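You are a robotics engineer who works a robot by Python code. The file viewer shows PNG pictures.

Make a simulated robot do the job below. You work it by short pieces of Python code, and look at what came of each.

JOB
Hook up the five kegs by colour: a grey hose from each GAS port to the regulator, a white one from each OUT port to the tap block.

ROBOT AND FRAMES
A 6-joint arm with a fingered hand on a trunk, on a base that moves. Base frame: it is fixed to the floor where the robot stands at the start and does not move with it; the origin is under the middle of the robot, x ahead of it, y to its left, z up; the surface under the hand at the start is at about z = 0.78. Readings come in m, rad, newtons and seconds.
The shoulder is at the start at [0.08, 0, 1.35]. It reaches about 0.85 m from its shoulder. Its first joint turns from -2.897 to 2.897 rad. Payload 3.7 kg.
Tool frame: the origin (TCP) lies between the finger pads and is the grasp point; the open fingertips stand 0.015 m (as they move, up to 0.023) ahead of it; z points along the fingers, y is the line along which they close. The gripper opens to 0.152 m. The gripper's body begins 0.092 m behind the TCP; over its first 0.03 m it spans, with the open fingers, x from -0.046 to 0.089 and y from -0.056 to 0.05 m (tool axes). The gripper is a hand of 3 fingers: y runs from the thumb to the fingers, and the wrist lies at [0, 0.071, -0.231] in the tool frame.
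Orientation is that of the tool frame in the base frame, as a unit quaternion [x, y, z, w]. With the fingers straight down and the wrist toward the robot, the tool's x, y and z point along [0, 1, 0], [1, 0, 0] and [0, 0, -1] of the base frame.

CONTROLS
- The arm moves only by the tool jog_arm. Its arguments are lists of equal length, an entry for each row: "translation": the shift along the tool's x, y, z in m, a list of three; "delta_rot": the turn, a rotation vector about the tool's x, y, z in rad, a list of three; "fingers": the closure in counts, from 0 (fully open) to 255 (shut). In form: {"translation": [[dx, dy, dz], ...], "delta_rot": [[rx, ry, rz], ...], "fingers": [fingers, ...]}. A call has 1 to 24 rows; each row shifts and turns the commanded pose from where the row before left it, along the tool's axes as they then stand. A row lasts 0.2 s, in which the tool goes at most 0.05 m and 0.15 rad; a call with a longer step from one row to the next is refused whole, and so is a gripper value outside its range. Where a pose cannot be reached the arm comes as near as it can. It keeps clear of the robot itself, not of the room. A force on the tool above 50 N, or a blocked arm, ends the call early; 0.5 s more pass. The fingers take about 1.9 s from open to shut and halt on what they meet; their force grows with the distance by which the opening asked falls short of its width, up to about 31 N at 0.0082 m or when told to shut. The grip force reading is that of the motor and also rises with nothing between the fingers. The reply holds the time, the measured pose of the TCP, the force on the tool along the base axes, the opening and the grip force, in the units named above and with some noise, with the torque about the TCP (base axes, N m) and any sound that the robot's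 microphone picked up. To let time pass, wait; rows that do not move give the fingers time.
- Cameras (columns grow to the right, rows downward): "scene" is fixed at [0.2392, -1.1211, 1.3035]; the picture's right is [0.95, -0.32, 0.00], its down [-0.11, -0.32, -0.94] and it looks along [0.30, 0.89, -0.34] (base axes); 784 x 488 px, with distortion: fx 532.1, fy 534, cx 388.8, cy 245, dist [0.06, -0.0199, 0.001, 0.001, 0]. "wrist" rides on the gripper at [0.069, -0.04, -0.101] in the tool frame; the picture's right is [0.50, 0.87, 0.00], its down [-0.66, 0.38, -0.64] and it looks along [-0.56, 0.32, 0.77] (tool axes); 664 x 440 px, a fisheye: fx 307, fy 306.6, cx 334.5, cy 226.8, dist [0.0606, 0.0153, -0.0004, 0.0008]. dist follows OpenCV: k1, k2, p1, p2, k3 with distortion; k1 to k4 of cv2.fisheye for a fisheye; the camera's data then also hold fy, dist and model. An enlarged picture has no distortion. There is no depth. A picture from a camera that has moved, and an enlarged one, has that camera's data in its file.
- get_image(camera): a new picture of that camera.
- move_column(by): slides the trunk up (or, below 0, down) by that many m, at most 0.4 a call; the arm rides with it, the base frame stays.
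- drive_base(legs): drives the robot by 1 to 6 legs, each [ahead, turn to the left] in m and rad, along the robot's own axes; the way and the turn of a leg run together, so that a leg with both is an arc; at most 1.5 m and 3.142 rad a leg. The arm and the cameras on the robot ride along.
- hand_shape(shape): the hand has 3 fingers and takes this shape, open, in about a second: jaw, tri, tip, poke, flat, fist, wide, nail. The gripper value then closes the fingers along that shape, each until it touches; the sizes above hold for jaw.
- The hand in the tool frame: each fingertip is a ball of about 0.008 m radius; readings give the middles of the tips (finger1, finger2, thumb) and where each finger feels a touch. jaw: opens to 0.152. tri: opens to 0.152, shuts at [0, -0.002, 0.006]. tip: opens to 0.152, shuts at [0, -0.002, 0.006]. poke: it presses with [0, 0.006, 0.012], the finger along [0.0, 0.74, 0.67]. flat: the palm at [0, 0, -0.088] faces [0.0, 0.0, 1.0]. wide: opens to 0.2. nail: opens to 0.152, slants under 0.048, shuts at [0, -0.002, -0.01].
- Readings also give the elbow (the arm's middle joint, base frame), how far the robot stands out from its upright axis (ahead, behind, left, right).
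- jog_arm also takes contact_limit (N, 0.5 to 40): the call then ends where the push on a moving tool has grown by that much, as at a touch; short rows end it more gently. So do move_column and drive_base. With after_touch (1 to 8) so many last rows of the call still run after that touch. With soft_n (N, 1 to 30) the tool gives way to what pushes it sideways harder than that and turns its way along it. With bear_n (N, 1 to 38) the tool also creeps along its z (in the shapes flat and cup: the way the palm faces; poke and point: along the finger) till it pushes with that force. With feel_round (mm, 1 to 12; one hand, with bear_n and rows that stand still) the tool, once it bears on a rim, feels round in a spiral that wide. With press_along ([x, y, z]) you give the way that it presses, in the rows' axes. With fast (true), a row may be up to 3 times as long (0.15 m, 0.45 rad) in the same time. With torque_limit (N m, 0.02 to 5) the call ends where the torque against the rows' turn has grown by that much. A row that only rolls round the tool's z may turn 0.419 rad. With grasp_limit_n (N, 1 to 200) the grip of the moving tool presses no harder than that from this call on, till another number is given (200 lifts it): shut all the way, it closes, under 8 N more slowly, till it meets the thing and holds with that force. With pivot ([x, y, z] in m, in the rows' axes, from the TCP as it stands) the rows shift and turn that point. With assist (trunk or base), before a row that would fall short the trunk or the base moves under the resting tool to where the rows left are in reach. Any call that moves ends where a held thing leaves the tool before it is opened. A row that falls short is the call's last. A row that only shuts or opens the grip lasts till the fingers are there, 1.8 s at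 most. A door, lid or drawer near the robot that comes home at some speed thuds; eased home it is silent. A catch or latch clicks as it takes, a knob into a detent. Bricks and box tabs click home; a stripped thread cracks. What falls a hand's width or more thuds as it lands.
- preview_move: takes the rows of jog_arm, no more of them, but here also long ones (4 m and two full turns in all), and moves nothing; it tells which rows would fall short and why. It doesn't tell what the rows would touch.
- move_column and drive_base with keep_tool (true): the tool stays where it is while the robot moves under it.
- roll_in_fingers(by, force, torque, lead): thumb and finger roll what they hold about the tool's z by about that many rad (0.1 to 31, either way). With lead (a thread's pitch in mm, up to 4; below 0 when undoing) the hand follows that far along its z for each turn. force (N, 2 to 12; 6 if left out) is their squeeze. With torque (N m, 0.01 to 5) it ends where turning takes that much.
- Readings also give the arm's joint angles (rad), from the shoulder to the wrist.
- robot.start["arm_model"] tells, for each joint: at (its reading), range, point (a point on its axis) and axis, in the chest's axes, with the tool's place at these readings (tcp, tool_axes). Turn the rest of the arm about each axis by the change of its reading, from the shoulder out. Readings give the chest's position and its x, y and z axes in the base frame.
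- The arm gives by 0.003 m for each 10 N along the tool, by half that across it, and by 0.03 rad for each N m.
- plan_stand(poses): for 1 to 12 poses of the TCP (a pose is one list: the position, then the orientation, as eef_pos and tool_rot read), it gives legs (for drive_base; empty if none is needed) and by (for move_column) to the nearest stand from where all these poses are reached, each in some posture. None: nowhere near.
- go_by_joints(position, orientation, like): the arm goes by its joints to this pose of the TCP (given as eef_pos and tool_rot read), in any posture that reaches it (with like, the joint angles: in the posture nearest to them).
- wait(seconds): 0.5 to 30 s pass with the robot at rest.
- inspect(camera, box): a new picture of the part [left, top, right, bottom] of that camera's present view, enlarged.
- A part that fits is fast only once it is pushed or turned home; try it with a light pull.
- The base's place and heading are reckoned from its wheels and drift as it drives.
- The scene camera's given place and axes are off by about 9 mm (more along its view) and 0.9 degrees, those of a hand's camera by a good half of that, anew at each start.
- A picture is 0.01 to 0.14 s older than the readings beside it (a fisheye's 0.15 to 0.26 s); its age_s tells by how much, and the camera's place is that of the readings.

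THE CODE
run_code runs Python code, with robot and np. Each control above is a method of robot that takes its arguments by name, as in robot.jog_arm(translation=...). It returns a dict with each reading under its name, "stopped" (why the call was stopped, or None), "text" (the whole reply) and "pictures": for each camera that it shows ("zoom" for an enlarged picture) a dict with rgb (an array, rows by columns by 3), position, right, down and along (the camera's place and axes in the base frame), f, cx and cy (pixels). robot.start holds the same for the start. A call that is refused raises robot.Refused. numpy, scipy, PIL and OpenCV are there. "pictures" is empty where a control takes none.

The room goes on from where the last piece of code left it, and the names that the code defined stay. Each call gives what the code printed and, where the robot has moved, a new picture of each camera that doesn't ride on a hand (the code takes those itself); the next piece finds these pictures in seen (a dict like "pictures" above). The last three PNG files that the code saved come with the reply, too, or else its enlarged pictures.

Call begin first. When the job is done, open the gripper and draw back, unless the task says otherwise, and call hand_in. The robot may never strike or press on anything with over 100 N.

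Request:
begin()

```text
The code runs in /workdir/runs/start0.
time: 0.0
eef_pos: [0.5189, 0.2995, 0.9869]
tool_rot: [0.707, 0.707, 0.0, 0.0]
wrist_force: [-0.5, 0.3, -0.2]
wrist_torque: [0.03, 0.01, 0.0]
opening: 0.1519
grip_force: 0.1
shape: jaw
fingertips: [[0.0734, 0.0422, 0.006], [-0.0725, 0.0416, 0.0067], [0.0006, -0.0839, 0.0052]]
joint angles: [-0.532, 1.304, 0.0, 0.108, 0.368, -2.011, 0.586]
elbow: [0.3711, 0.1712, 1.2926]
trunk travel left (down, up): [-0.711, 0.129]
robot x, y, heading: [-0.0016, 0.0014, 0.001]
stands out: [0.651, 0.268, 0.395, 0.304]
chest position: [-0.0007, 0.0003, 1.351]
chest axes: [[1.0, 0.0, 0.0], [0.0, 1.0, -0.0001], [0.0, 0.0001, 1.0]]
at 0 s; pictures: scene
```

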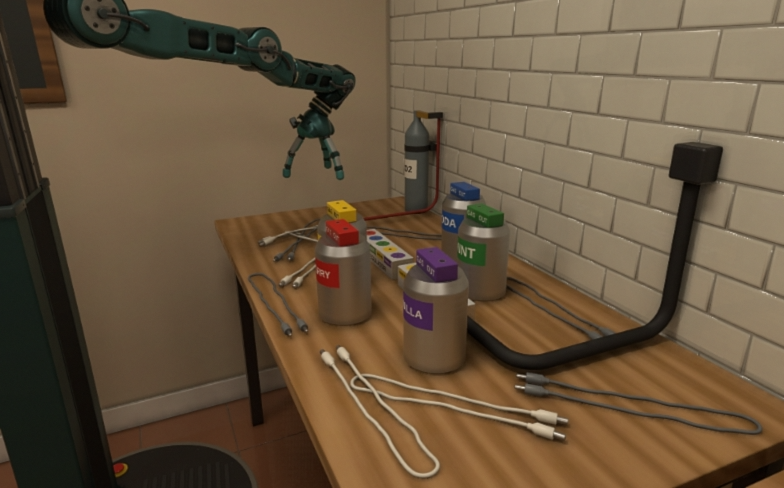

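```python
from PIL import Image
import json
def save(p,name): Image.fromarray(p['rgb']).save(name)
print({k:v for k,v in robot.start.items() if k not in('pictures','text')})
r=robot.get_image(camera='wrist'); print(r['text']); p=r['pictures']['wrist']; print({k:v for k,v in p.items() if k!='rgb'})
save(p,'w0.png')
r=robot.inspect(camera='scene',box=[240,170,520,350]); p=r['pictures']['zoom']; print({k:v for k,v in p.items() if k!='rgb'},p['rgb'].shape); save(p,'z0.png')
r=robot.inspect(camera='scene',box=[300,260,660,488]); p=r['pictures']['zoom']; save(p,'z1.png')
```

```text
{'stopped': None, 'time': 0.0, 'eef_pos': [0.5189, 0.2995, 0.9869], 'tool_rot': [0.707, 0.707, 0.0, 0.0], 'wrist_force': [-0.5, 0.3, -0.2], 'wrist_torque': [0.03, 0.01, 0.0], 'opening': 0.1519, 'grip_force': 0.1, 'shape': 'jaw', 'fingertips': [[0.0734, 0.0422, 0.006], [-0.0725, 0.0416, 0.0067], [0.0006, -0.0839, 0.0052]], 'joint angles': [-0.532, 1.304, 0.0, 0.108, 0.368, -2.011, 0.586], 'elbow': [0.3711, 0.1712, 1.2926], 'trunk travel left (down, up)': [-0.711, 0.129], 'robot x, y, heading': [-0.0016, 0.0014, 0.001], 'stands out': [0.651, 0.268, 0.395, 0.304], 'chest position': [-0.0007, 0.0003, 1.351], 'chest axes': [[1.0, 0.0, 0.0], [0.0, 1.0, -0.0001], [0.0, 0.0001, 1.0]], 'arm_model': {'at': [-0.53163, 1.30394, 0.0, 0.10734, 0.36844, -2.0101, 0.58591], 'range': [[-2.86234, 2.86234], [-1.15192, 2.16421], [0.0, 0.0], [0.03491, 2.56563], [-2.86234, 2.86234], [-2.00713, 0.95993], [-3.00197, 3.00197]], 'point': [[0.0799, -0.0002, 0.0983], [0.0799, -0.0002, 0.0001], [0.1651, 0.0499, -0.0269], [0.3717, 0.1714, -0.0561], [0.4382, 0.2105, -0.104], [0.5896, 0.2996, -0.1323], [0.5446, 0.2996, -0.1859]], 'axis': [[0.0, 0.0001, -1.0], [0.507, -0.862, -0.0001], [0.0, 0.0, 0.0], [0.507, -0.862, -0.0001], [0.851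, 0.5005, -0.1588], [0.4237, -0.8331, -0.3556], [-0.6427, 0.0002, -0.7661]], 'slides': [False, False, False, False, False, False, False], 'tcp': [0.5189, 0.2997, -0.3628], 'tool_axes': [[0.0, 1.0, 0.0002], [1.0, 0.0, 0.0001], [0.0001, 0.0002, -1.0]]}}
taken
{'position': array([0.4789, 0.368 , 1.0891]), 'right': array([ 0.866 ,  0.5   , -0.0009]), 'down': array([ 0.3834, -0.663 ,  0.643 ]), 'along': array([ 0.3209, -0.5572, -0.7659]), 'f': 307.0, 'cx': 334.5, 'cy': 226.8, 'fy': 306.6, 'dist': array([ 0.0606,  0.0153, -0.0004,  0.0008]), 'model': 'fisheye', 'age_s': 0.233}
{'position': array([ 0.2392, -1.1211,  1.3035]), 'right': array([ 0.9462, -0.3235,  0.    ]), 'down': array([-0.1095, -0.3203, -0.941 ]), 'along': array([ 0.3044,  0.8904, -0.3385]), 'f': 1451.3, 'cx': 415.9, 'cy': 203.7, 'age_s': 0.104} (488, 784, 3)
at 0 s; pictures: w0.png, z0.png, z1.png
```

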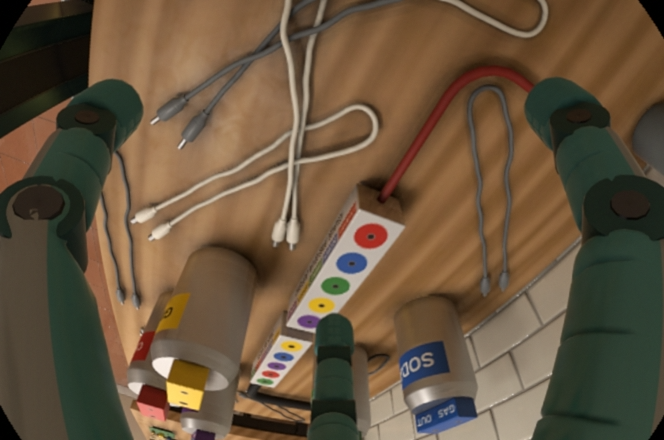

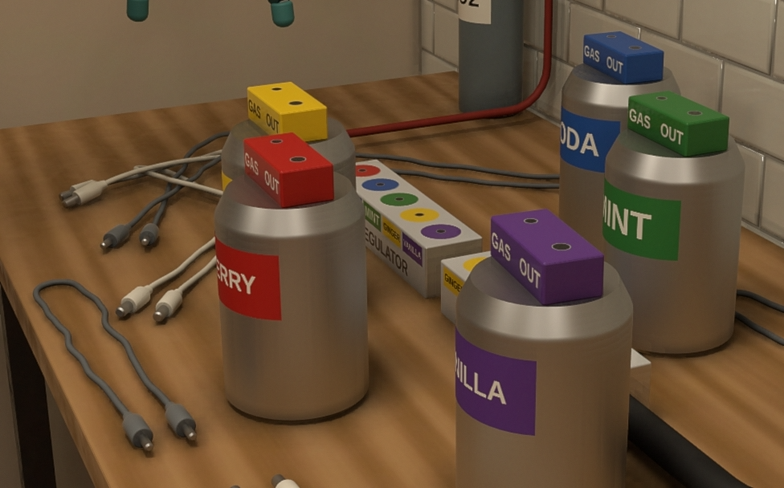

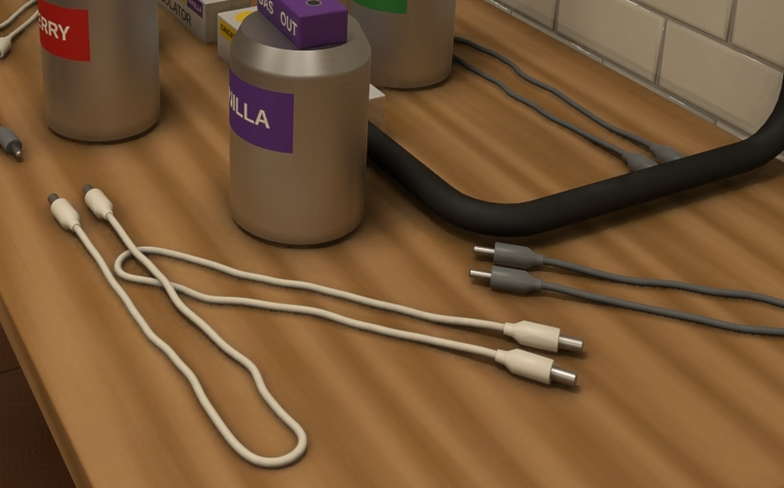

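```python
import time, cv2, datetime
from scipy.spatial.transform import Rotation as Ro, Slerp
np.set_printoptions(precision=4,suppress=True,linewidth=160)
def A(x): return np.array(x,float)
def unit(v): v=A(v); return v/np.linalg.norm(v)
def camR(p):
    M=np.stack([p['right'],p['down'],p['along']],1); u,s,vt=np.linalg.svd(M); return u@vt
def Kmat(p): return A([[p['f'],0,p['cx']],[0,p.get('fy',p['f']),p['cy']],[0,0,1]])
def proj(p,X):
    X=np.atleast_2d(A(X)); c=(X-p['position'])@camR(p)
    if p.get('model')=='fisheye':
        r=np.hypot(c[:,0],c[:,1]); th=np.arctan2(r,c[:,2]); k=p['dist']
        td=th*(1+k[0]*th**2+k[1]*th**4+k[2]*th**6+k[3]*th**8); s=td/np.maximum(r,1e-9)
        return np.stack([p['f']*c[:,0]*s+p['cx'],p['fy']*c[:,1]*s+p['cy']],1)
    d=p.get('dist',np.zeros(5))
    return cv2.projectPoints(c,np.zeros(3),np.zeros(3),Kmat(p),A(d))[0][:,0]
def raycam(p,uv):
    uv=np.atleast_2d(A(uv))
    if p.get('model')=='fisheye':
        x=(uv[:,0]-p['cx'])/p['f']; y=(uv[:,1]-p['cy'])/p['fy']; td=np.hypot(x,y); th=td.copy(); k=p['dist']
        for i in range(30): th=td/(1+k[0]*th**2+k[1]*th**4+k[2]*th**6+k[3]*th**8)
        s=np.sin(th)/np.maximum(td,1e-9); return np.stack([x*s,y*s,np.cos(th)],1)
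    n=cv2.undistortPoints(uv[:,None,:],Kmat(p),A(p.get('dist',np.zeros(5))))[:,0]
    v=np.c_[n,np.ones(len(n))]; return v/np.linalg.norm(v,axis=1)[:,None]
def ray(p,uv): return raycam(p,uv)@camR(p).T
def onz(p,uv,z):
    d=ray(p,uv); t=(z-p['position'][2])/d[:,2]; return p['position']+d*t[:,None]
def tri(obs):
    M=np.zeros((3,3)); b=np.zeros(3)
    for p,uv in obs:
        d=ray(p,uv)[0]; Q=np.eye(3)-np.outer(d,d); M+=Q; b+=Q@p['position']
    X=np.linalg.solve(M,b); return X,[proj(p,X)[0]-A(uv) for p,uv in obs]
S=robot.get_image(camera='scene')['pictures']['scene']
print({k:v for k,v in S.items() if k!='rgb'})
for n,uv in dict(t_bl=(215,220),t_front=(335,488),t_right=(784,443),red=(345,322),purp=(436,372),green=(482,300),w1=(326,355),w2=(342,352),w3=(560,437),g1=(520,377),gl=(760,428),co2=(417,210),g2=(290,335)).items():
    print(n,onz(S,uv,0.78))
W0=robot.get_image(camera='wrist')['pictures']['wrist']
for n,uv in dict(g1=(168,110),g2=(193,128),w1=(145,215),w2=(160,232),w3=(279,232),w4=(293,232),g3=(486,285),g4=(503,282),g5=(121,297)).items():
    print(n,onz(W0,uv,0.787))
r=robot.inspect(camera='scene',box=[200,90,500,290]); save(r['pictures']['zoom'],'z0.png')
r=robot.inspect(camera='scene',box=[480,130,784,460]); save(r['pictures']['zoom'],'z1.png')
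r=robot.inspect(camera='scene',box=[500,370,630,450]); save(r['pictures']['zoom'],'z2.png')
```

```text
{'position': array([ 0.2392, -1.1211,  1.3035]), 'right': array([ 0.9462, -0.3235,  0.    ]), 'down': array([-0.1095, -0.3203, -0.941 ]), 'along': array([ 0.3044,  0.8904, -0.3385]), 'f': 532.1, 'cx': 388.8, 'cy': 245.0, 'fy': 534.0, 'dist': array([ 0.06  , -0.0199,  0.001 ,  0.001 ,  0.    ]), 'model': 'radial', 'age_s': 0.104}
t_bl [[0.2428 0.6746 0.78  ]]
t_front [[ 0.3496 -0.5854  0.78  ]]
t_right [[ 0.9714 -0.7004  0.78  ]]
red [[ 0.4721 -0.1591  0.78  ]]
purp [[ 0.5768 -0.3879  0.78  ]]
green [[ 0.7907 -0.1573  0.78  ]]
w1 [[ 0.4072 -0.2715  0.78  ]]
w2 [[ 0.4376 -0.2711  0.78  ]]
w3 [[ 0.6799 -0.5958  0.78  ]]
g1 [[ 0.7073 -0.4471  0.78  ]]
gl [[ 0.9697 -0.6669  0.78  ]]
co2 [[0.9232 0.5699 0.78  ]]
g2 [[ 0.3561 -0.1758  0.78  ]]
g1 [[0.3695 0.2005 0.787 ]]
g2 [[0.4025 0.1927 0.787 ]]
w1 [[0.3677 0.0354 0.787 ]]
w2 [[0.3941 0.0147 0.787 ]]
w3 [[0.5467 0.1039 0.787 ]]
w4 [[0.5629 0.1133 0.787 ]]
g3 [[0.8895 0.1649 0.787 ]]
g4 [[0.9134 0.1852 0.787 ]]
g5 [[ 0.336  -0.2133  0.787 ]]
at 0 s; pictures: z0.png, z1.png, z2.png
```

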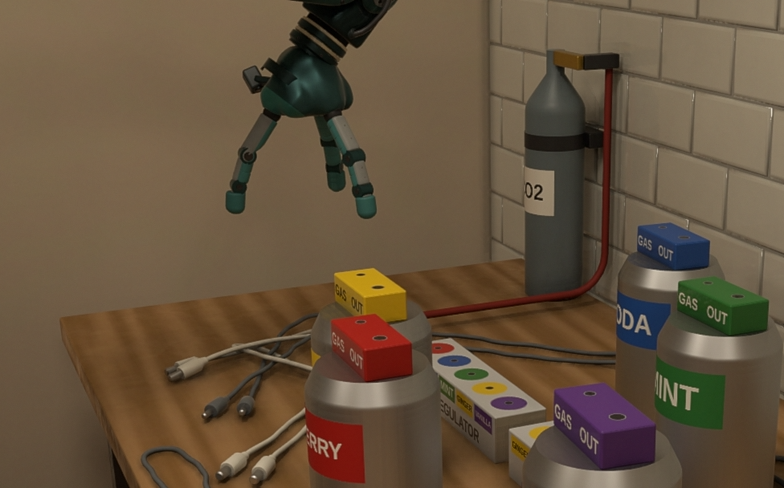

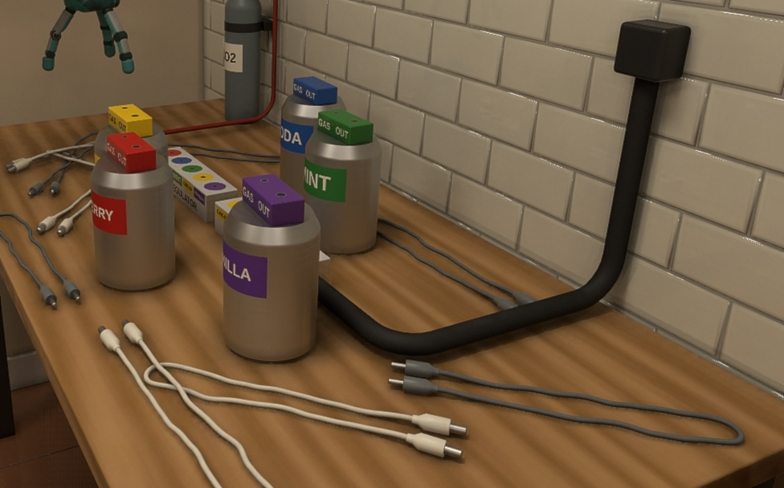

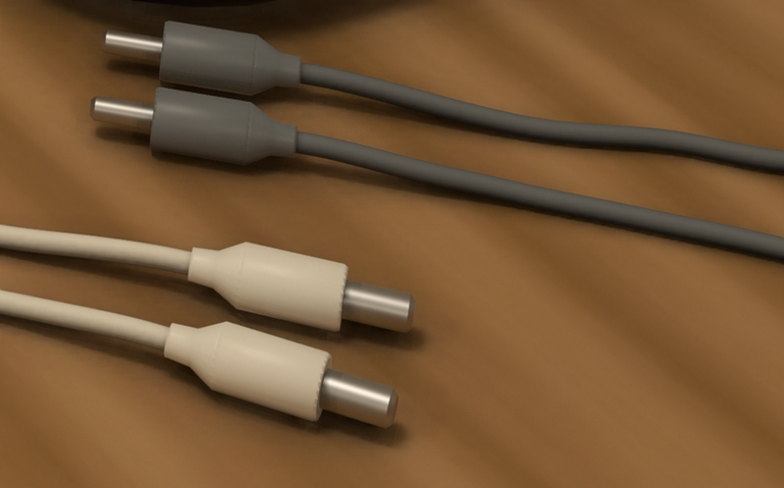

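```python
from scipy.optimize import least_squares
AM=robot.start['arm_model']; JI=[0,1,3,4,5,6]
Q0=A(AM['at'])[JI]; RNG=A(AM['range'])[JI]; PT=A(AM['point'])[JI]; AX=np.array([unit(a) for a in A(AM['axis'])[JI]])
TCP0=A(AM['tcp']); RT0=Ro.from_matrix(A(AM['tool_axes']).T).as_matrix()
def rodr(a,t):
    K=A([[0,-a[2],a[1]],[a[2],0,-a[0]],[-a[1],a[0],0]]); return np.eye(3)+np.sin(t)*K+(1-np.cos(t))*K@K
def fk(q,full=False):
    R=np.eye(3); t=np.zeros(3); ps=[];ax=[]
    for i in range(6):
        ps.append(R@PT[i]+t); ax.append(R@AX[i])
        Ri=rodr(AX[i],q[i]-Q0[i]); t=t+R@(PT[i]-Ri@PT[i]); R=R@Ri
    if full: return R@TCP0+t,R@RT0,A(ps),A(ax)
    return R@TCP0+t,R@RT0
def rv(R): return cv2.Rodrigues(np.ascontiguousarray(R))[0].ravel()
def ik1(p,R,q,it=60):
    q=A(q).copy()
    for k in range(it):
        pp,RR,ps,ax=fk(q,True); e=np.r_[p-pp,0.3*rv(R@RR.T)]
        if np.linalg.norm(e)<1e-4: return q,True
        J=np.r_[np.cross(ax,pp-ps).T,0.3*ax.T]
        dq=J.T@np.linalg.solve(J@J.T+1e-4*np.eye(6),e); m=np.abs(dq).max()
        if m>0.4: dq*=0.4/m
        q=np.clip(q+dq,RNG[:,0],RNG[:,1])
    return q,False
for qq in ([0,0,0,0,0,0],[0,np.pi/2,0,0,0,0]):
    p_,R_,ps,ax=fk(A(qq),True); print(p_,'\n',R_,'\n',ps,'\n',ax)
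ST=robot.wait(seconds=0.5); print(ST['text'])
for sh in ['tri','tip','nail','jaw']:
    r=robot.hand_shape(shape=sh); print(sh,r['fingertips'],r['opening'])
```

```text
[ 0.1738 -0.     -0.825 ] 
 [[-0.0001  0.766   0.6429]
 [ 1.     -0.0001  0.0001]
 [ 0.0002  0.6429 -0.766 ]] 
 [[ 0.0799 -0.0002  0.0983]
 [ 0.0799 -0.0002  0.0001]
 [ 0.1149 -0.0002 -0.3413]
 [ 0.0799 -0.0002 -0.425 ]
 [ 0.0798 -0.0002 -0.603 ]
 [ 0.0798 -0.0001 -0.6729]] 
 [[ 0.      0.0001 -1.    ]
 [ 0.     -1.     -0.0001]
 [ 0.     -1.     -0.0001]
 [-0.      0.0001 -1.    ]
 [ 0.0001 -1.     -0.0001]
 [ 0.0001  0.0002 -1.    ]]
[ 0.905  -0.0001  0.094 ] 
 [[-0.0001 -0.6429  0.766 ]
 [ 1.     -0.0001 -0.    ]
 [ 0.0001  0.766   0.6429]] 
 [[ 0.0799 -0.0002  0.0983]
 [ 0.0799 -0.0002  0.0001]
 [ 0.4213 -0.0002  0.0351]
 [ 0.505  -0.0002  0.0001]
 [ 0.683  -0.0002  0.    ]
 [ 0.7529 -0.0002  0.    ]] 
 [[ 0.      0.0001 -1.    ]
 [ 0.     -1.     -0.0001]
 [ 0.     -1.     -0.0001]
 [ 1.      0.     -0.    ]
 [ 0.0001 -1.     -0.    ]
 [ 1.      0.0001  0.0001]]
time: 0.5
eef_pos: [0.5189, 0.2994, 0.9868]
tool_rot: [0.707, 0.707, 0.0, 0.0]
wrist_force: [0.6, 0.1, 0.0]
mean force: [0.17, 0.37, 0.38]
wrist_torque: [-0.03, -0.04, 0.01]
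opening: 0.1519
grip_force: 0.1
shape: jaw
fingertips: [[0.0734, 0.0422, 0.006], [-0.0725, 0.0416, 0.0067], [0.0006, -0.0839, 0.0052]]
joint angles: [-0.532, 1.304, 0.0, 0.108, 0.368, -2.011, 0.586]
elbow: [0.3711, 0.1712, 1.2926]
trunk travel left (down, up): [-0.711, 0.129]
robot x, y, heading: [-0.0016, 0.0014, 0.001]
stands out: [0.651, 0.268, 0.395, 0.304]
chest position: [-0.0007, 0.0004, 1.351]
chest axes: [[1.0, 0.0, -0.0001], [0.0, 1.0, -0.0001], [0.0001, 0.0001, 1.0]]
tri [[0.0734, 0.0422, 0.006], [-0.0725, 0.0416, 0.0067], [0.0006, -0.0839, 0.0052]] 0.1519
tip [[0.0734, 0.0422, 0.006], [-0.0725, 0.0416, 0.0067], [0.0006, -0.0839, 0.0052]] 0.1519
nail [[0.0734, 0.0422, 0.006], [-0.0725, 0.0416, 0.0067], [0.0006, -0.0839, 0.0052]] 0.1519
jaw [[0.0734, 0.0422, 0.006], [-0.0725, 0.0416, 0.0067], [0.0006, -0.0839, 0.0052]] 0.1519
at 4 s; pictures: scene
```

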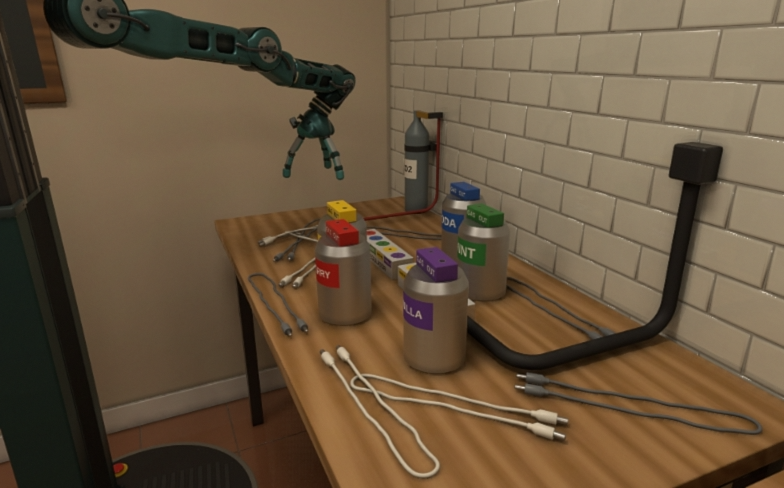

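```python
def upd(r):
    global ST
    if 'eef_pos' in r: ST=r
    return r
ST=robot.wait(seconds=0.5)
def pose(): return A(ST['eef_pos']),Ro.from_quat(ST['tool_rot']).as_matrix()
def qnow(): return A(ST['joint angles'])[JI]
def chest(): return A(ST['chest position']),A(ST['chest axes']).T
def q7(q): return [float(x) for x in (q[0],q[1],0.0,q[2],q[3],q[4],q[5])]
def quat(R): return [float(x) for x in Ro.from_matrix(R).as_quat()]
FING=0
def interp(p0,R0,p1,R1,ds=0.04,da=0.12):
    w=rv(R0.T@R1) if np.trace(R0.T@R1)>-0.99 else Ro.from_matrix(R0.T@R1).as_rotvec()
    n=max(1,int(np.ceil(max(np.linalg.norm(p1-p0)/ds,np.linalg.norm(w)/da))))
    return [(p0+(p1-p0)*k/n,R0@Ro.from_rotvec(w*k/n).as_matrix()) for k in range(1,n+1)]
def rows_of(path,p0,R0):
    T=[];D=[]
    for p,R in path:
        T.append([float(x) for x in R0.T@(p-p0)]); D.append([float(x) for x in Ro.from_matrix(R0.T@R).as_rotvec()]); p0,R0=p,R
    return T,D
def run_path(path,fing=None,verbose=False,**kw):
    global FING
    if fing is not None: FING=int(fing)
    for i in range(0,len(path),24):
        p0,R0=pose(); ch=path[i:i+24]
        first=interp(p0,R0,ch[0][0],ch[0][1],0.0495,0.148)
        if len(first)>1: return run_path(first+path[i+1:],**kw)
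        T,D=rows_of(ch,p0,R0)
        r=upd(robot.jog_arm(translation=T,delta_rot=D,fingers=[FING]*len(T),**kw))
        if r['stopped']: print('STOPPED:',r['stopped']); return r
    return r
def err_to(p,R):
    p0,R0=pose(); return p-p0,rv(R@R0.T)
def goto(p,R=None,ds=0.04,da=0.12,**kw):
    p0,R0=pose(); R=R0 if R is None else R
    r=run_path(interp(p0,R0,A(p),R,ds,da),**kw)
    e,w=err_to(A(p),R)
    if np.linalg.norm(e)>0.004 or np.linalg.norm(w)>0.03: print('goto err',e,w)
    return r
def fingers(f,n=1,**kw):
    global FING; FING=int(f)
    return upd(robot.jog_arm(translation=[[0,0,0]]*n,delta_rot=[[0,0,0]]*n,fingers=[FING]*n,**kw))
def show(keys=('eef_pos','tool_rot','wrist_force','opening','grip_force','joint angles','chest position')):
    print({k:ST.get(k) for k in keys})
RNGS=np.random.default_rng(0)
def ik_all(p,R,C=None,n=24):
    cp,cR=chest() if C is None else C
    pl=cR.T@(p-cp); Rl=cR.T@R; out=[]
    w=pl+Rl@WC
    if np.linalg.norm(w-PT[1])>0.6035: return out
    for k in range(n):
        q=RNGS.uniform(RNG[:,0],RNG[:,1]); q[0]=-np.arctan2(w[1],w[0]-0.08); q[1]=RNGS.uniform(0.3,1.6); q[2]=RNGS.uniform(0.4,1.8)
        q,ok=ik1(pl,Rl,q)
        if ok and not any(np.abs(q-o).max()<0.05 for o in out): out.append(q)
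    return out
p_,R_,ps,ax=fk(np.zeros(6),True); WC=R_.T@(ps[4]-p_); print(WC)
p0,R0=pose(); CC=R0.T@(W0['position']-p0); CR=R0.T@camR(W0); print(CC,CR)
def campose(c,look,upv):
    z=unit(A(look)-A(c)); y=-A(upv); y=unit(y-z*(y@z)); x=np.cross(y,z); Rc=np.stack([x,y,z],1); R=Rc@CR.T
    return A(c)-R@CC,R
for y in (0.4,0.15,-0.1,-0.35,-0.5):
    p,R=campose([0.62,y,1.3],[0.62,y,0.78],[1,y*1.2,0]); print(y,p,ik_all(p,R))
```

```text
[-0.0001  0.0707 -0.2305]
[ 0.0685 -0.04   -0.1022] [[ 0.5    -0.663  -0.5572]
 [ 0.866   0.3834  0.3209]
 [ 0.0009 -0.643   0.7659]]
0.4 [0.6247 0.4017 1.1707] [array([-0.5792,  0.885 ,  1.4823,  0.4946, -1.2752,  2.1277])]
0.15 [0.625  0.1504 1.1707] [array([-0.1527,  0.6734,  2.0053,  0.6122, -1.5876,  2.2137])]
-0.1 [ 0.6249 -0.1011  1.1707] [array([ 0.3692,  0.6769,  1.9963,  0.8091, -1.649 ,  2.1338])]
-0.35 [ 0.6244 -0.3524  1.1707] [array([ 0.7584,  0.8881,  1.4748,  0.9001, -1.4937,  1.8577])]
-0.5 [ 0.624  -0.503   1.1707] [array([ 0.9082,  1.2195,  0.7061,  0.9795, -1.2376,  1.4944])]
at 5 s; pictures: scene
```

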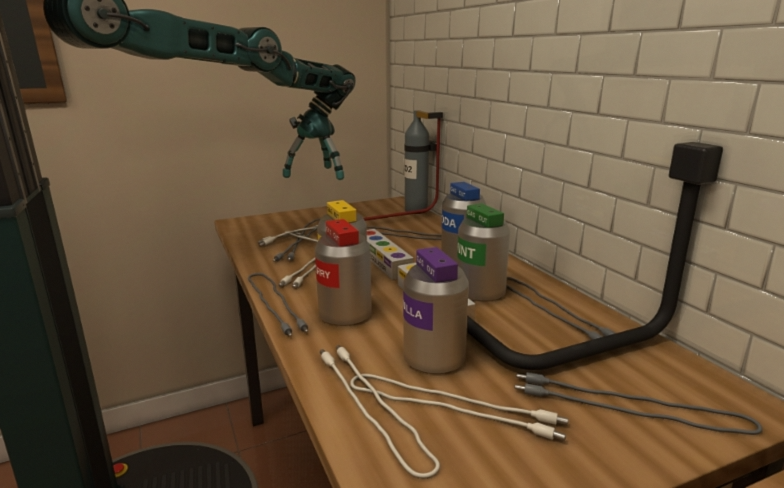

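```python
def fkw(q,C=None):
    cp,cR=chest() if C is None else C
    p,R=fk(q); return cp+cR@p,cR@R
def jpath(q0,q1,C=None,ds=0.04,da=0.12):
    N=200; out=[]; pl,Rl=fkw(q0,C); ql=q0
    for k in range(1,N+1):
        q=q0+(q1-q0)*k/N; p,R=fkw(q,C)
        if k==N or np.linalg.norm(p-pl)>ds*0.85 or np.linalg.norm(rv(Rl.T@R))>da*0.85 or np.abs(q-ql).max()>0.15: out.append((p,R)); pl,Rl,ql=p,R,q
    return out
def best_ik(p,R,qref=None):
    qref=qnow() if qref is None else qref
    s=ik_all(p,R)
    if not s: return None
    return min(s,key=lambda q:np.abs(q-qref).sum())
def gojoint(p,R,**kw):
    q=best_ik(p,R); assert q is not None,'no ik'
    path=jpath(qnow(),q); r=run_path(path,**kw)
    e,w=err_to(p,R)
    if np.linalg.norm(e)>0.002 and not r['stopped']: goto(p,R)
    return r
PICS={}
def snap(name,box=None,wait=0.0):
    if wait: time.sleep(wait)
    if box is None: p=robot.get_image(camera='wrist')['pictures']['wrist']
    else: p=robot.inspect(camera='wrist',box=[int(b) for b in box])['pictures']['zoom']
    # tool pose consistent with the given camera pose
    Rt=camR(p)@CR.T; p['tR']=Rt; p['tp']=p['position']-Rt@CC if box is None else None
    p['st']=pose()
    PICS[name]=p; return p
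p0,R0=pose(); goto(p0+[0,0,0.15]); show()
p,R=campose([0.6,0.36,1.3],[0.6,0.36,0.78],[1,0,0]); gojoint(p,R); show()
save(snap('s0',wait=0.5),'s0.png')
p,R=campose([0.62,0.05,1.32],[0.62,0.05,0.78],[1,0,0]); gojoint(p,R); show()
save(snap('s1',wait=0.5),'s1.png')
p,R=campose([0.62,-0.38,1.32],[0.62,-0.38,0.78],[1,0,0]); gojoint(p,R); show()
save(snap('s2',wait=0.5),'s2.png')
```

```text
goto err [-0.0004 -0.0013  0.1312] [0. 0. 0.]
{'eef_pos': [0.5193, 0.3008, 1.0057], 'tool_rot': [0.707, 0.707, 0.0, 0.0], 'wrist_force': [0.5, 0.7, -0.1], 'opening': 0.1519, 'grip_force': 0.1, 'joint angles': [-0.532, 1.372, 0.0, 0.021, 0.365, -1.991, 0.578], 'chest position': [-0.0011, 0.0002, 1.351]}
{'eef_pos': [0.6048, 0.3584, 1.1694], 'tool_rot': [0.907, -0.246, 0.332, -0.086], 'wrist_force': [0.7, 0.0, -0.2], 'opening': 0.1519, 'grip_force': 0.0, 'joint angles': [-0.709, 0.806, 0.0, 1.677, -0.065, -1.306, 2.536], 'chest position': [-0.0003, -0.0004, 1.349]}
{'eef_pos': [0.6255, 0.0492, 1.1893], 'tool_rot': [0.909, -0.242, 0.326, -0.091], 'wrist_force': [-0.5, 0.5, -0.4], 'opening': 0.1519, 'grip_force': 0.1, 'joint angles': [0.038, 0.702, 0.0, 2.084, 0.635, -1.681, 2.279], 'chest position': [-0.0, -0.0, 1.349]}
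{'eef_pos': [0.6247, -0.3802, 1.1909], 'tool_rot': [0.906, -0.245, 0.333, -0.088], 'wrist_force': [-0.5, 0.7, 0.1], 'opening': 0.1519, 'grip_force': 0.0, 'joint angles': [0.878, 1.169, 0.0, 0.911, 1.204, -1.714, 1.417], 'chest position': [0.0002, -0.0005, 1.349]}
at 16 s; pictures: scene, s0.png, s1.png, s2.png
```

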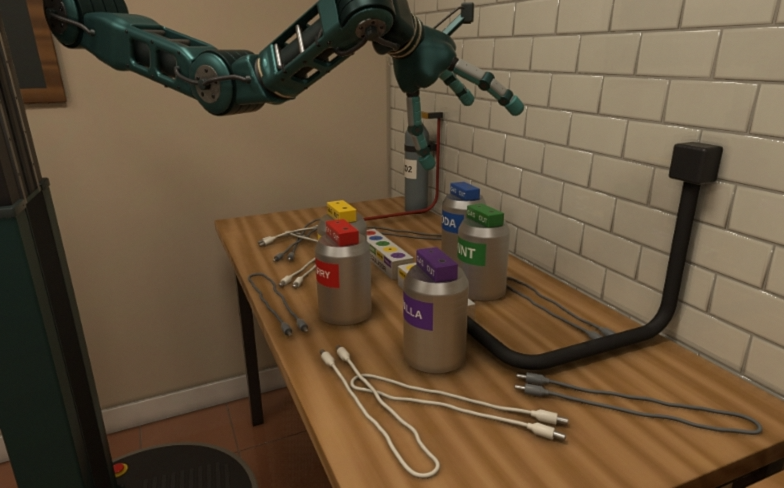

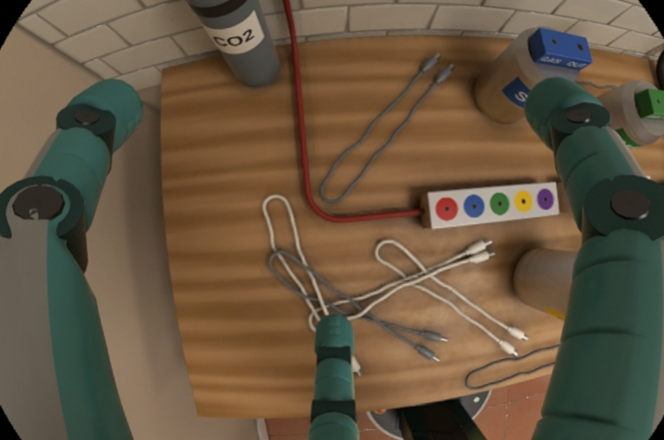

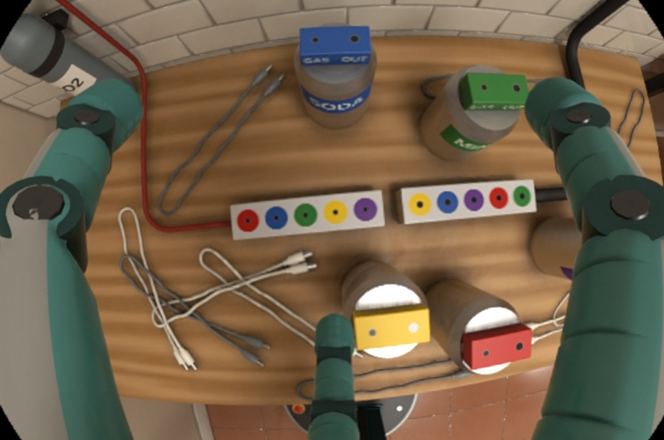

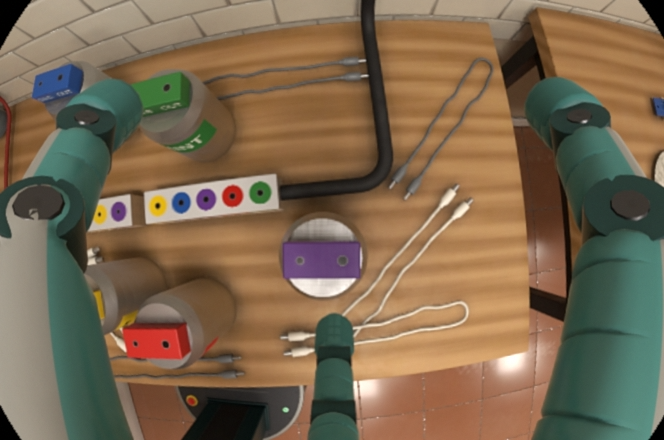

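```python
z=snap('a',[130,150,310,270]); save(z,'z0.png'); print({k:v for k,v in z.items() if k!='rgb'},z['rgb'].shape)
z=snap('b',[270,20,450,140]); save(z,'z1.png'); print({k:v for k,v in z.items() if k!='rgb'})
z=snap('c',[260,200,500,360]); save(z,'z2.png')
for i in range(5):
    p=robot.get_image(camera='wrist')['pictures']['wrist']; r=robot.wait(seconds=0.5); print(p['position'],p['along'],p['right'],r['eef_pos'],r['tool_rot'],r['joint angles'])
```

```text
{'position': array([ 0.6186, -0.3815,  1.3218]), 'right': array([-0.0053, -1.    ,  0.0034]), 'down': array([-1.    ,  0.0053, -0.0007]), 'along': array([ 0.0007, -0.0035, -1.    ]), 'f': 960.1, 'cx': 740.6, 'cy': 393.8, 'age_s': 0.239, 'tR': array([[ 0.6599, -0.3878,  0.6435],
       [-0.5016, -0.8651, -0.0069],
       [ 0.5594, -0.3182, -0.7654]]), 'tp': None, 'st': (array([ 0.6247, -0.3802,  1.1909]), array([[ 0.658 , -0.3855,  0.6468],
       [-0.5028, -0.8644, -0.0037],
       [ 0.5606, -0.3228, -0.7626]]))} (664, 664, 3)
{'position': array([ 0.6186, -0.3815,  1.3218]), 'right': array([-0.0053, -1.    ,  0.0034]), 'down': array([-1.    ,  0.0053, -0.0007]), 'along': array([ 0.0007, -0.0035, -1.    ]), 'f': 961.3, 'cx': 233.1, 'cy': 857.6, 'age_s': 0.239, 'tR': array([[ 0.6599, -0.3878,  0.6435],
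       [-0.5016, -0.8651, -0.0069],
       [ 0.5594, -0.3182, -0.7654]]), 'tp': None, 'st': (array([ 0.6247, -0.3802,  1.1909]), array([[ 0.658 , -0.3855,  0.6468],
       [-0.5028, -0.8644, -0.0037],
       [ 0.5606, -0.3228, -0.7626]]))}
[ 0.6186 -0.3815  1.3218] [ 0.0007 -0.0035 -1.    ] [-0.0053 -1.      0.0034] [0.6249, -0.3801, 1.1909] [0.906, -0.245, 0.333, -0.088] [0.876, 1.169, 0.0, 0.915, 1.204, -1.712, 1.419]
[ 0.6188 -0.3814  1.3219] [ 0.0012 -0.0039 -1.    ] [-0.006  -1.      0.0039] [0.6248, -0.3802, 1.1909] [0.906, -0.245, 0.333, -0.088] [0.876, 1.169, 0.0, 0.915, 1.204, -1.712, 1.419]
[ 0.6186 -0.3815  1.3219] [ 0.0013 -0.0039 -1.    ] [-0.006  -1.      0.0039] [0.6248, -0.3802, 1.1909] [0.906, -0.245, 0.333, -0.088] [0.876, 1.169, 0.0, 0.915, 1.204, -1.712, 1.419]
[ 0.6186 -0.3815  1.3219] [ 0.0013 -0.0039 -1.    ] [-0.006  -1.      0.0039] [0.6248, -0.3802, 1.1909] [0.906, -0.245, 0.333, -0.088] [0.876, 1.169, 0.0, 0.915, 1.204, -1.712, 1.419]
[ 0.6186 -0.3814  1.3219] [ 0.0013 -0.0039 -1.    ] [-0.006  -1.      0.0039] [0.6248, -0.3802, 1.191] [0.906, -0.245, 0.333, -0.088] [0.876, 1.169, 0.0, 0.915, 1.204, -1.712, 1.419]
at 19 s; pictures: scene, z0.png, z1.png, z2.png
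```

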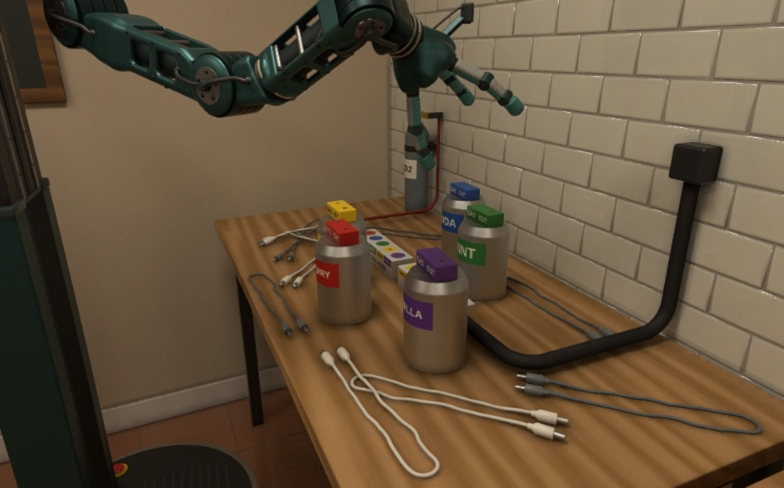

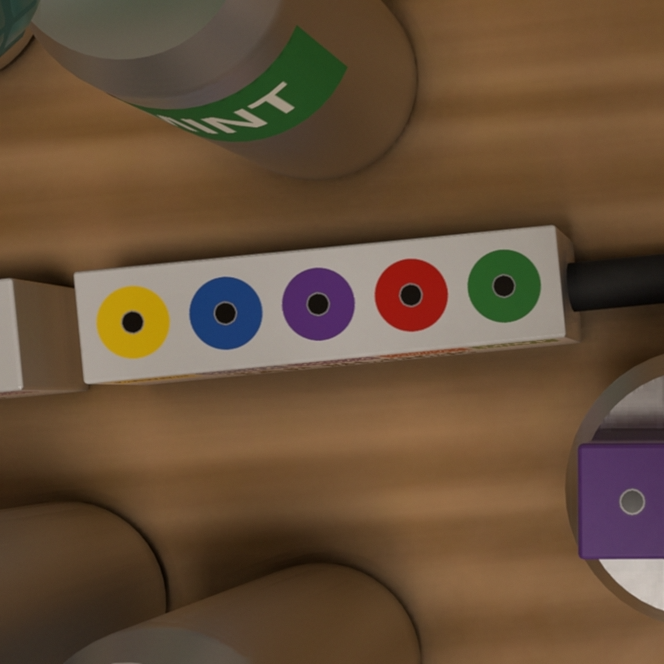

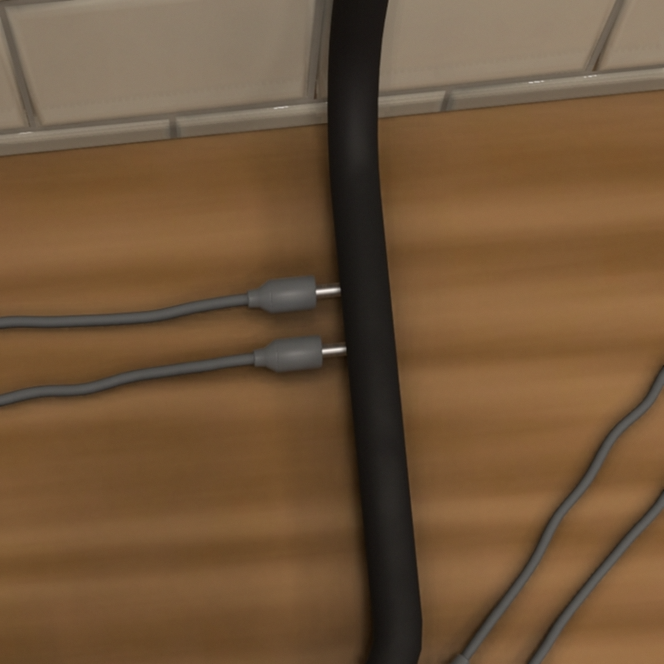

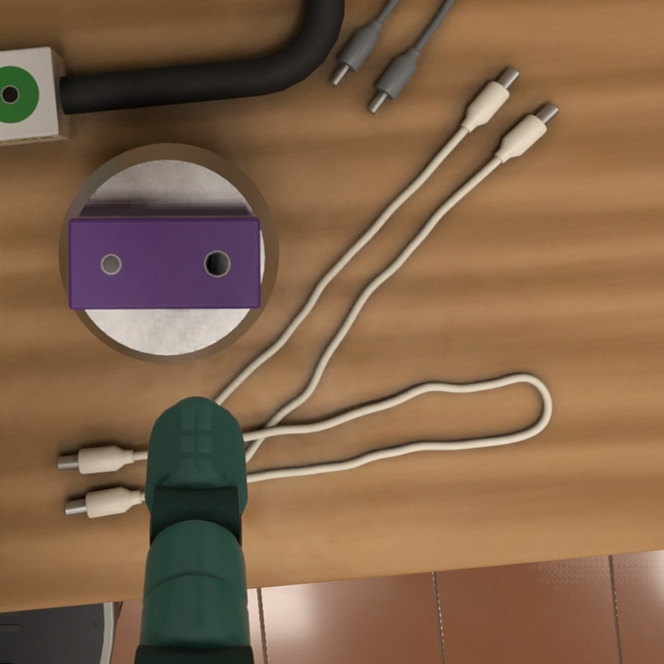

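```python
s0,s1,s2=PICS['s0'],PICS['s1'],PICS['s2']
print(tri([(s1,(420,204)),(s2,(157,205))]))
print(tri([(s1,(521,196)),(s2,(260,192))]))
print(tri([(s1,(247,220)),(s0,(447,208))]))
print(tri([(s1,(365,209)),(s0,(545,199)),(s2,(118,211))]))
print(tri([(s1,(486,353)),(s2,(137,344))]))
print(tri([(s1,(509,91)),(s2,(168,86))]))
print(tri([(s1,(315,39)),(s0,(551,47))]))
print('plug',tri([(s1,(186,364)),(s0,(358,373))]), tri([(s1,(310,254)),(s0,(491,243))]))
print('corner',tri([(s1,(62,100)),(s0,(163,70))]))
```

```text
(array([ 0.656 , -0.0832,  0.8494]), [array([ 0.0274, -0.9269]), array([0.0088, 0.8552])])
(array([ 0.6732, -0.2664,  0.8486]), [array([ 0.0316, -0.6116]), array([0.0034, 0.6619])])
(array([0.627 , 0.1865, 0.8501]), [array([0.0547, 0.7691]), array([-0.0544, -0.79  ])])
(array([0.6461, 0.0024, 0.8479]), [array([ 0.5877, -0.1723]), array([-0.375 , -1.6106]), array([-0.1918,  1.6839])])
(array([ 0.4707, -0.1324,  0.9922]), [array([-0.081 , -1.1226]), array([-0.1494,  1.055 ])])
(array([ 0.7964, -0.1715,  0.9819]), [array([ 0.4136, -2.7356]), array([0.2856, 2.7399])])
(array([0.8369, 0.0731, 0.9896]), [array([0.321 , 3.7611]), array([ 0.4112, -3.3819])])
plug (array([0.3622, 0.3201, 0.8279]), [array([-0.1977,  2.0774]), array([-0.0843, -2.3288])]) (array([0.5708, 0.0904, 0.8124]), [array([0.0546, 1.0966]), array([-0.0903, -1.0608])])
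corner (array([0.917 , 0.7024, 0.7731]), [array([0.0812, 0.2242]), array([-0.0697, -0.2723])])
at 19 s; pictures: none, as the robot has not moved
```

```python
PORT={}
for i,c in enumerate(['red','blue','green','yellow','purple']):
    PORT['reg_'+c]=onz(s1,[(247,220),(276,217),(305,214),(336,211),(365,209)][i],0.849)[0]
for i,c in enumerate(['yellow','blue','purple','red','green']):
    PORT['tap_'+c]=onz(s1,[(420,204),(447,201),(474,199),(499,197),(521,196)][i],0.849)[0]
for c,(pp,a,b) in dict(blue=(s1,(315,39),(353,39)),green=(s1,(484,89),(509,91)),yellow=(s1,(373,333),(412,330)),red=(s1,(486,353),(520,346)),purple=(s2,(300,260),(342,260))).items():
    PORT['gas_'+c]=onz(pp,a,0.988)[0]; PORT['out_'+c]=onz(pp,b,0.988)[0]
for k,v in PORT.items(): print(k,v)
def ortho(p,c,half,res,ex=(0,-1,0),ey=(-1,0,0)):
    hx,hy=(half,half) if np.isscalar(half) else half
    nx=int(round(2*hx/res)); ny=int(round(2*hy/res))
    gx=(np.arange(nx)-(nx-1)/2)*res; gy=(np.arange(ny)-(ny-1)/2)*res
    X=A(c)+gx[None,:,None]*A(ex)+gy[:,None,None]*A(ey)
    if p.get('model') is None:
        cc=(X.reshape(-1,3)-p['position'])@camR(p); uv=np.stack([p['f']*cc[:,0]/cc[:,2]+p['cx'],p['f']*cc[:,1]/cc[:,2]+p['cy']],1)
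    else: uv=proj(p,X.reshape(-1,3))
    uv=uv.reshape(ny,nx,2).astype(np.float32)
    return cv2.remap(p['rgb'],uv[...,0],uv[...,1],cv2.INTER_LINEAR),X
def camnow():
    return robot.get_image(camera='wrist')['pictures']['wrist']
def zoomat(X,rad,full=None,name='z',minpx=40):
    full=camnow() if full is None else full
    uv=proj(cal(full),X)[0]; d=np.linalg.norm(A(X)-full['position']); h=max(minpx/2,330*rad/d)
    b=[uv[0]-h,uv[1]-h,uv[0]+h,uv[1]+h]
    b=[max(0,b[0]),max(0,b[1]),min(664,b[2]),min(440,b[3])]
    if b[2]-b[0]<12 or b[3]-b[1]<12: return None
    return snap(name,b)
DCAL=np.zeros(6)
def cal(p,d=None):
    d=DCAL if d is None else d
    q=dict(p); Rc=camR(p); q['position']=p['position']+Rc@d[:3]; Rn=Rc@Ro.from_rotvec(d[3:6]).as_matrix()
    q['right'],q['down'],q['along']=Rn.T; return q
def find_hole(p,X,half=0.016,res=0.0001,dbg=False):
    im,G=ortho(p,X,half,res); f=im.astype(float)+2
    s=f.sum(2); chroma=(f.max(2)-f.min(2))/f.max(2)
    n=im.shape[0]; yy,xx=np.mgrid[:n,:n]; rr=np.hypot(xx-n/2,yy-n/2)*res
    ch=f/s[...,None]; ring=(rr>0.004)&(rr<0.012); ref=np.median(ch[ring],0); sref=np.median(s[ring])
    dist=np.linalg.norm(ch-ref,axis=2); neutral=np.linalg.norm(ref-A([0.37,0.335,0.295]))
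    m=((dist>0.45*neutral)|(s<0.45*sref)).astype(np.uint8)
    m=cv2.morphologyEx(m,cv2.MORPH_CLOSE,np.ones((7,7),np.uint8)); m=cv2.morphologyEx(m,cv2.MORPH_OPEN,np.ones((3,3),np.uint8))
    cs,_=cv2.findContours(m,cv2.RETR_LIST,cv2.CHAIN_APPROX_NONE); best=None
    for c in cs:
        a=cv2.contourArea(c); r=np.sqrt(a/np.pi)*res
        if not 0.0025<r<0.0068: continue
        (cx,cy),re=cv2.minEnclosingCircle(c)
        if r/(re*res)<0.87: continue
        M=cv2.moments(c); cx,cy=M['m10']/M['m00'],M['m01']/M['m00']
        if best is None or np.hypot(cx-n/2,cy-n/2)<np.hypot(best[0]-n/2,best[1]-n/2): best=(cx,cy,r)
    if best is None: return (None,None,im) if dbg else None
    P=A(X)+(best[0]-(n-1)/2)*res*A([0,-1,0])+(best[1]-(n-1)/2)*res*A([-1,0,0])
    if dbg:
        im=im.copy(); cv2.circle(im,(int(round(best[0])),int(round(best[1]))),int(best[2]/res)+3,(255,255,255),1); return P,best[2],im
    return P,best[2]
OBS=[]
def observe(names,vid,tiles=None):
    full=camnow(); c=cal(full)
    for k in names:
        X=PORT[k]; d=X-c['position']; dist=np.linalg.norm(d)
        if -d[2]/dist<0.55 or d@c['along']/dist<0.7: continue
        uv=proj(c,X)[0]
        if not(25<uv[0]<640 and 25<uv[1]<415): continue
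        z=zoomat(X,0.025,full,minpx=70)
        if z is None: continue
        P,r,im=find_hole(cal(z),X,dbg=True)
        if tiles is not None: tiles.append(cv2.resize(im,(128,128),interpolation=cv2.INTER_AREA))
        if P is not None:
            zz={a:b for a,b in z.items() if a!='rgb'}
            OBS.append((vid,k,zz,proj(cal(z),P)[0],r))
def sheet(tiles,name,w=8):
    t=list(tiles)
    while len(t)%w: t.append(np.zeros_like(t[0]))
    Image.fromarray(np.vstack([np.hstack(t[i:i+w]) for i in range(0,len(t),w)])).save(name)
tl=[]; observe(PORT,0,tl); sheet(tl,'t.png'); print([(o[1],round(o[4],4)) for o in OBS])
```

```text
reg_red [0.6282 0.1869 0.849 ]
reg_blue [0.633  0.1404 0.849 ]
reg_green [0.6377 0.0953 0.849 ]
reg_yellow [0.6425 0.0478 0.849 ]
reg_purple [0.6458 0.0034 0.849 ]
tap_yellow [ 0.6545 -0.0833  0.849 ]
tap_blue [ 0.6601 -0.1282  0.849 ]
tap_purple [ 0.6644 -0.1755  0.849 ]
tap_red [ 0.669  -0.2221  0.849 ]
tap_green [ 0.6721 -0.266   0.849 ]
gas_blue [0.8434 0.0737 0.988 ]
out_blue [0.8434 0.0284 0.988 ]
gas_green [ 0.7875 -0.1309  0.988 ]
out_green [ 0.7893 -0.1664  0.988 ]
gas_yellow [0.5007 0.0057 0.988 ]
out_yellow [ 0.503  -0.0389  0.988 ]
gas_red [ 0.4672 -0.135   0.988 ]
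out_red [ 0.4714 -0.1833  0.988 ]
gas_purple [ 0.5827 -0.3447  0.988 ]
out_purple [ 0.5825 -0.3906  0.988 ]
[('reg_yellow', np.float64(0.0044)), ('reg_purple', np.float64(0.0045)), ('tap_yellow', np.float64(0.0058)), ('tap_blue', np.float64(0.0058)), ('tap_purple', np.float64(0.0058)), ('tap_red', np.float64(0.0059)), ('tap_green', np.float64(0.0059)), ('out_green', np.float64(0.0059)), ('gas_red', np.float64(0.0045)), ('out_red', np.float64(0.0059)), ('gas_purple', np.float64(0.0045)), ('out_purple', np.float64(0.0059))]
at 19 s; pictures: t.png
```

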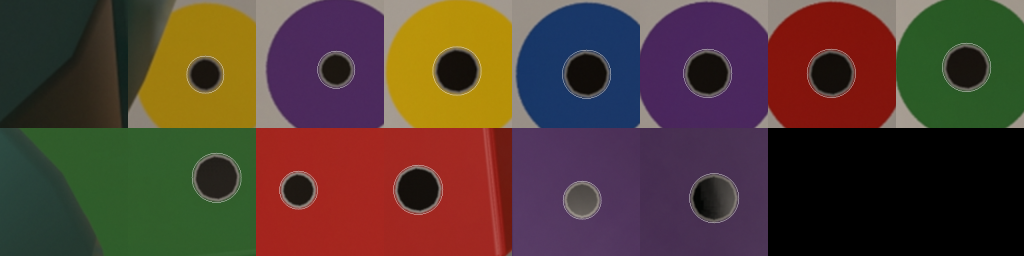

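```python
TZ=0.78
def kegs(): return {c:(PORT['gas_'+c]+PORT['out_'+c])/2 for c in ['red','blue','green','yellow','purple']}
def sd_cyl(P,c,r,z0,z1):
    dr=np.hypot(P[:,0]-c[0],P[:,1]-c[1])-r; dz=np.maximum(z0-P[:,2],P[:,2]-z1)
    return np.minimum(np.maximum(dr,dz),0)+np.hypot(np.maximum(dr,0),np.maximum(dz,0))
def sd_box(P,c,yaw,h):
    cs,sn=np.cos(yaw),np.sin(yaw); Q=P-A(c); L=np.abs(np.stack([cs*Q[:,0]+sn*Q[:,1],-sn*Q[:,0]+cs*Q[:,1],Q[:,2]],1))-A(h)
    return np.linalg.norm(np.maximum(L,0),axis=1)+np.minimum(L.max(1),0)
def sd_cap(P,a,b,r):
    a=A(a);b=A(b); t=np.clip((P-a)@(b-a)/max((b-a)@(b-a),1e-12),0,1); return np.linalg.norm(P-a-t[:,None]*(b-a),axis=1)-r
def sdf0(P):
    d=[P[:,2]-TZ, 1.0-(P[:,0]+0.09*P[:,1])]
    for c in kegs().values(): d.append(sd_cyl(P,c,0.062,0.7,0.99))
    d.append(sd_cyl(P,(0.92,0.57),0.08,0.7,1.2))
    return np.min(d,0)
def body0(q,C=None):
    cp,cR=chest() if C is None else C
    p,R,ps,ax=fk(q,True); S_=[]
    for a,b,r,n in ((ps[1],ps[2],0.065,6),(ps[2],ps[4],0.055,6),(ps[4],p+R@A([0,0,-0.13]),0.055,3)):
        for t in np.linspace(0,1,n): S_.append(np.r_[a+(b-a)*t,r])
    for l,r in (((0,0,-0.1),0.055),((0.069,-0.04,-0.11),0.03),((0.073,0.042,0),0.02),((-0.073,0.042,0),0.02),((0,-0.084,0),0.02)):
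        S_.append(np.r_[p+R@A(l),r])
    S_=A(S_); return S_[:,:3]@cR.T+cp,S_[:,3]
def clear0(q): 
    P,r=body0(q); return (sdf0(P)-r).min()
def margin(q): return np.minimum(q-RNG[:,0],RNG[:,1]-q).min()
rng=np.random.default_rng(3); cands=[]
while len(cands)<60:
    look=A([rng.uniform(0.55,0.75),rng.uniform(-0.3,0.15),0.9]); 
    c=look+A([rng.uniform(-0.18,0.12),rng.uniform(-0.2,0.2),rng.uniform(0.31,0.42)])
    a=rng.uniform(-2.2,2.2); p,R=campose(c,look,[np.cos(a),np.sin(a),0])
    for q in ik_all(p,R,n=4):
        if margin(q)>0.15 and clear0(q)>0.06 and abs(q[4])>0.3: cands.append((q,a,c))
seq=[]; qc=qnow(); rem=list(cands); 
# choose 14 diverse views, then order them
pick=[rem.pop(0)]
while len(pick)<14:
    i=int(np.argmax([min(abs(r[1]-s[1])*0.15+np.linalg.norm(r[2]-s[2]) for s in pick) for r in rem])); pick.append(rem.pop(i))
while pick:
    ok=[i for i,s in enumerate(pick) if min(clear0(qc+(s[0]-qc)*t) for t in np.linspace(0,1,15))>0.05]
    if not ok: break
    i=min(ok,key=lambda i:np.abs(pick[i][0]-qc).sum()); s=pick.pop(i); seq.append(s); qc=s[0]
for s in seq: print(s)
```

```text
(array([ 0.8519,  1.151 ,  0.5494,  1.534 , -1.6838,  1.2656]), 0.1594776725071707, array([ 0.6295, -0.3607,  1.2629]))
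(array([ 0.2593,  1.3723,  0.4932,  0.9339, -1.539 ,  1.3826]), 0.3895395246727378, array([ 0.7903, -0.0407,  1.2959]))
(array([ 0.3695,  0.8375,  1.2694,  0.5861, -1.2551,  1.5171]), -0.1824805708671815, array([ 0.7428, -0.169 ,  1.2127]))
(array([ 0.389 ,  0.8643,  1.5588,  0.2908, -1.2401,  2.6788]), -0.9152940896534556, array([ 0.6839, -0.2642,  1.2868]))
(array([-0.2323,  0.7932,  1.5701, -0.391 , -1.1851,  2.72  ]), -0.7747863397817227, array([0.7095, 0.0326, 1.2833]))
(array([-0.366 ,  0.7325,  1.4595,  0.1149, -1.1206,  2.0894]), -0.04135385076082976, array([0.7091, 0.2219, 1.2121]))
(array([ 0.1145,  0.3728,  2.2627,  0.0692, -1.0426,  2.6589]), -0.6921178000903079, array([ 0.5576, -0.1065,  1.2915]))
(array([ 1.0011,  0.1993,  2.375 ,  1.3243, -1.4235,  1.7881]), -0.3100660523082137, array([ 0.4026, -0.2263,  1.2733]))
(array([ 0.5065,  0.3232,  2.3562,  1.5534, -1.762 ,  1.6233]), 0.5646299444502194, array([0.4375, 0.0061, 1.2846]))
(array([ 1.0587,  0.6734,  1.4597,  1.5191, -1.4497,  1.7924]), -0.2849977750741288, array([ 0.4959, -0.4156,  1.2427]))
at 19 s; pictures: none, as the robot has not moved
```

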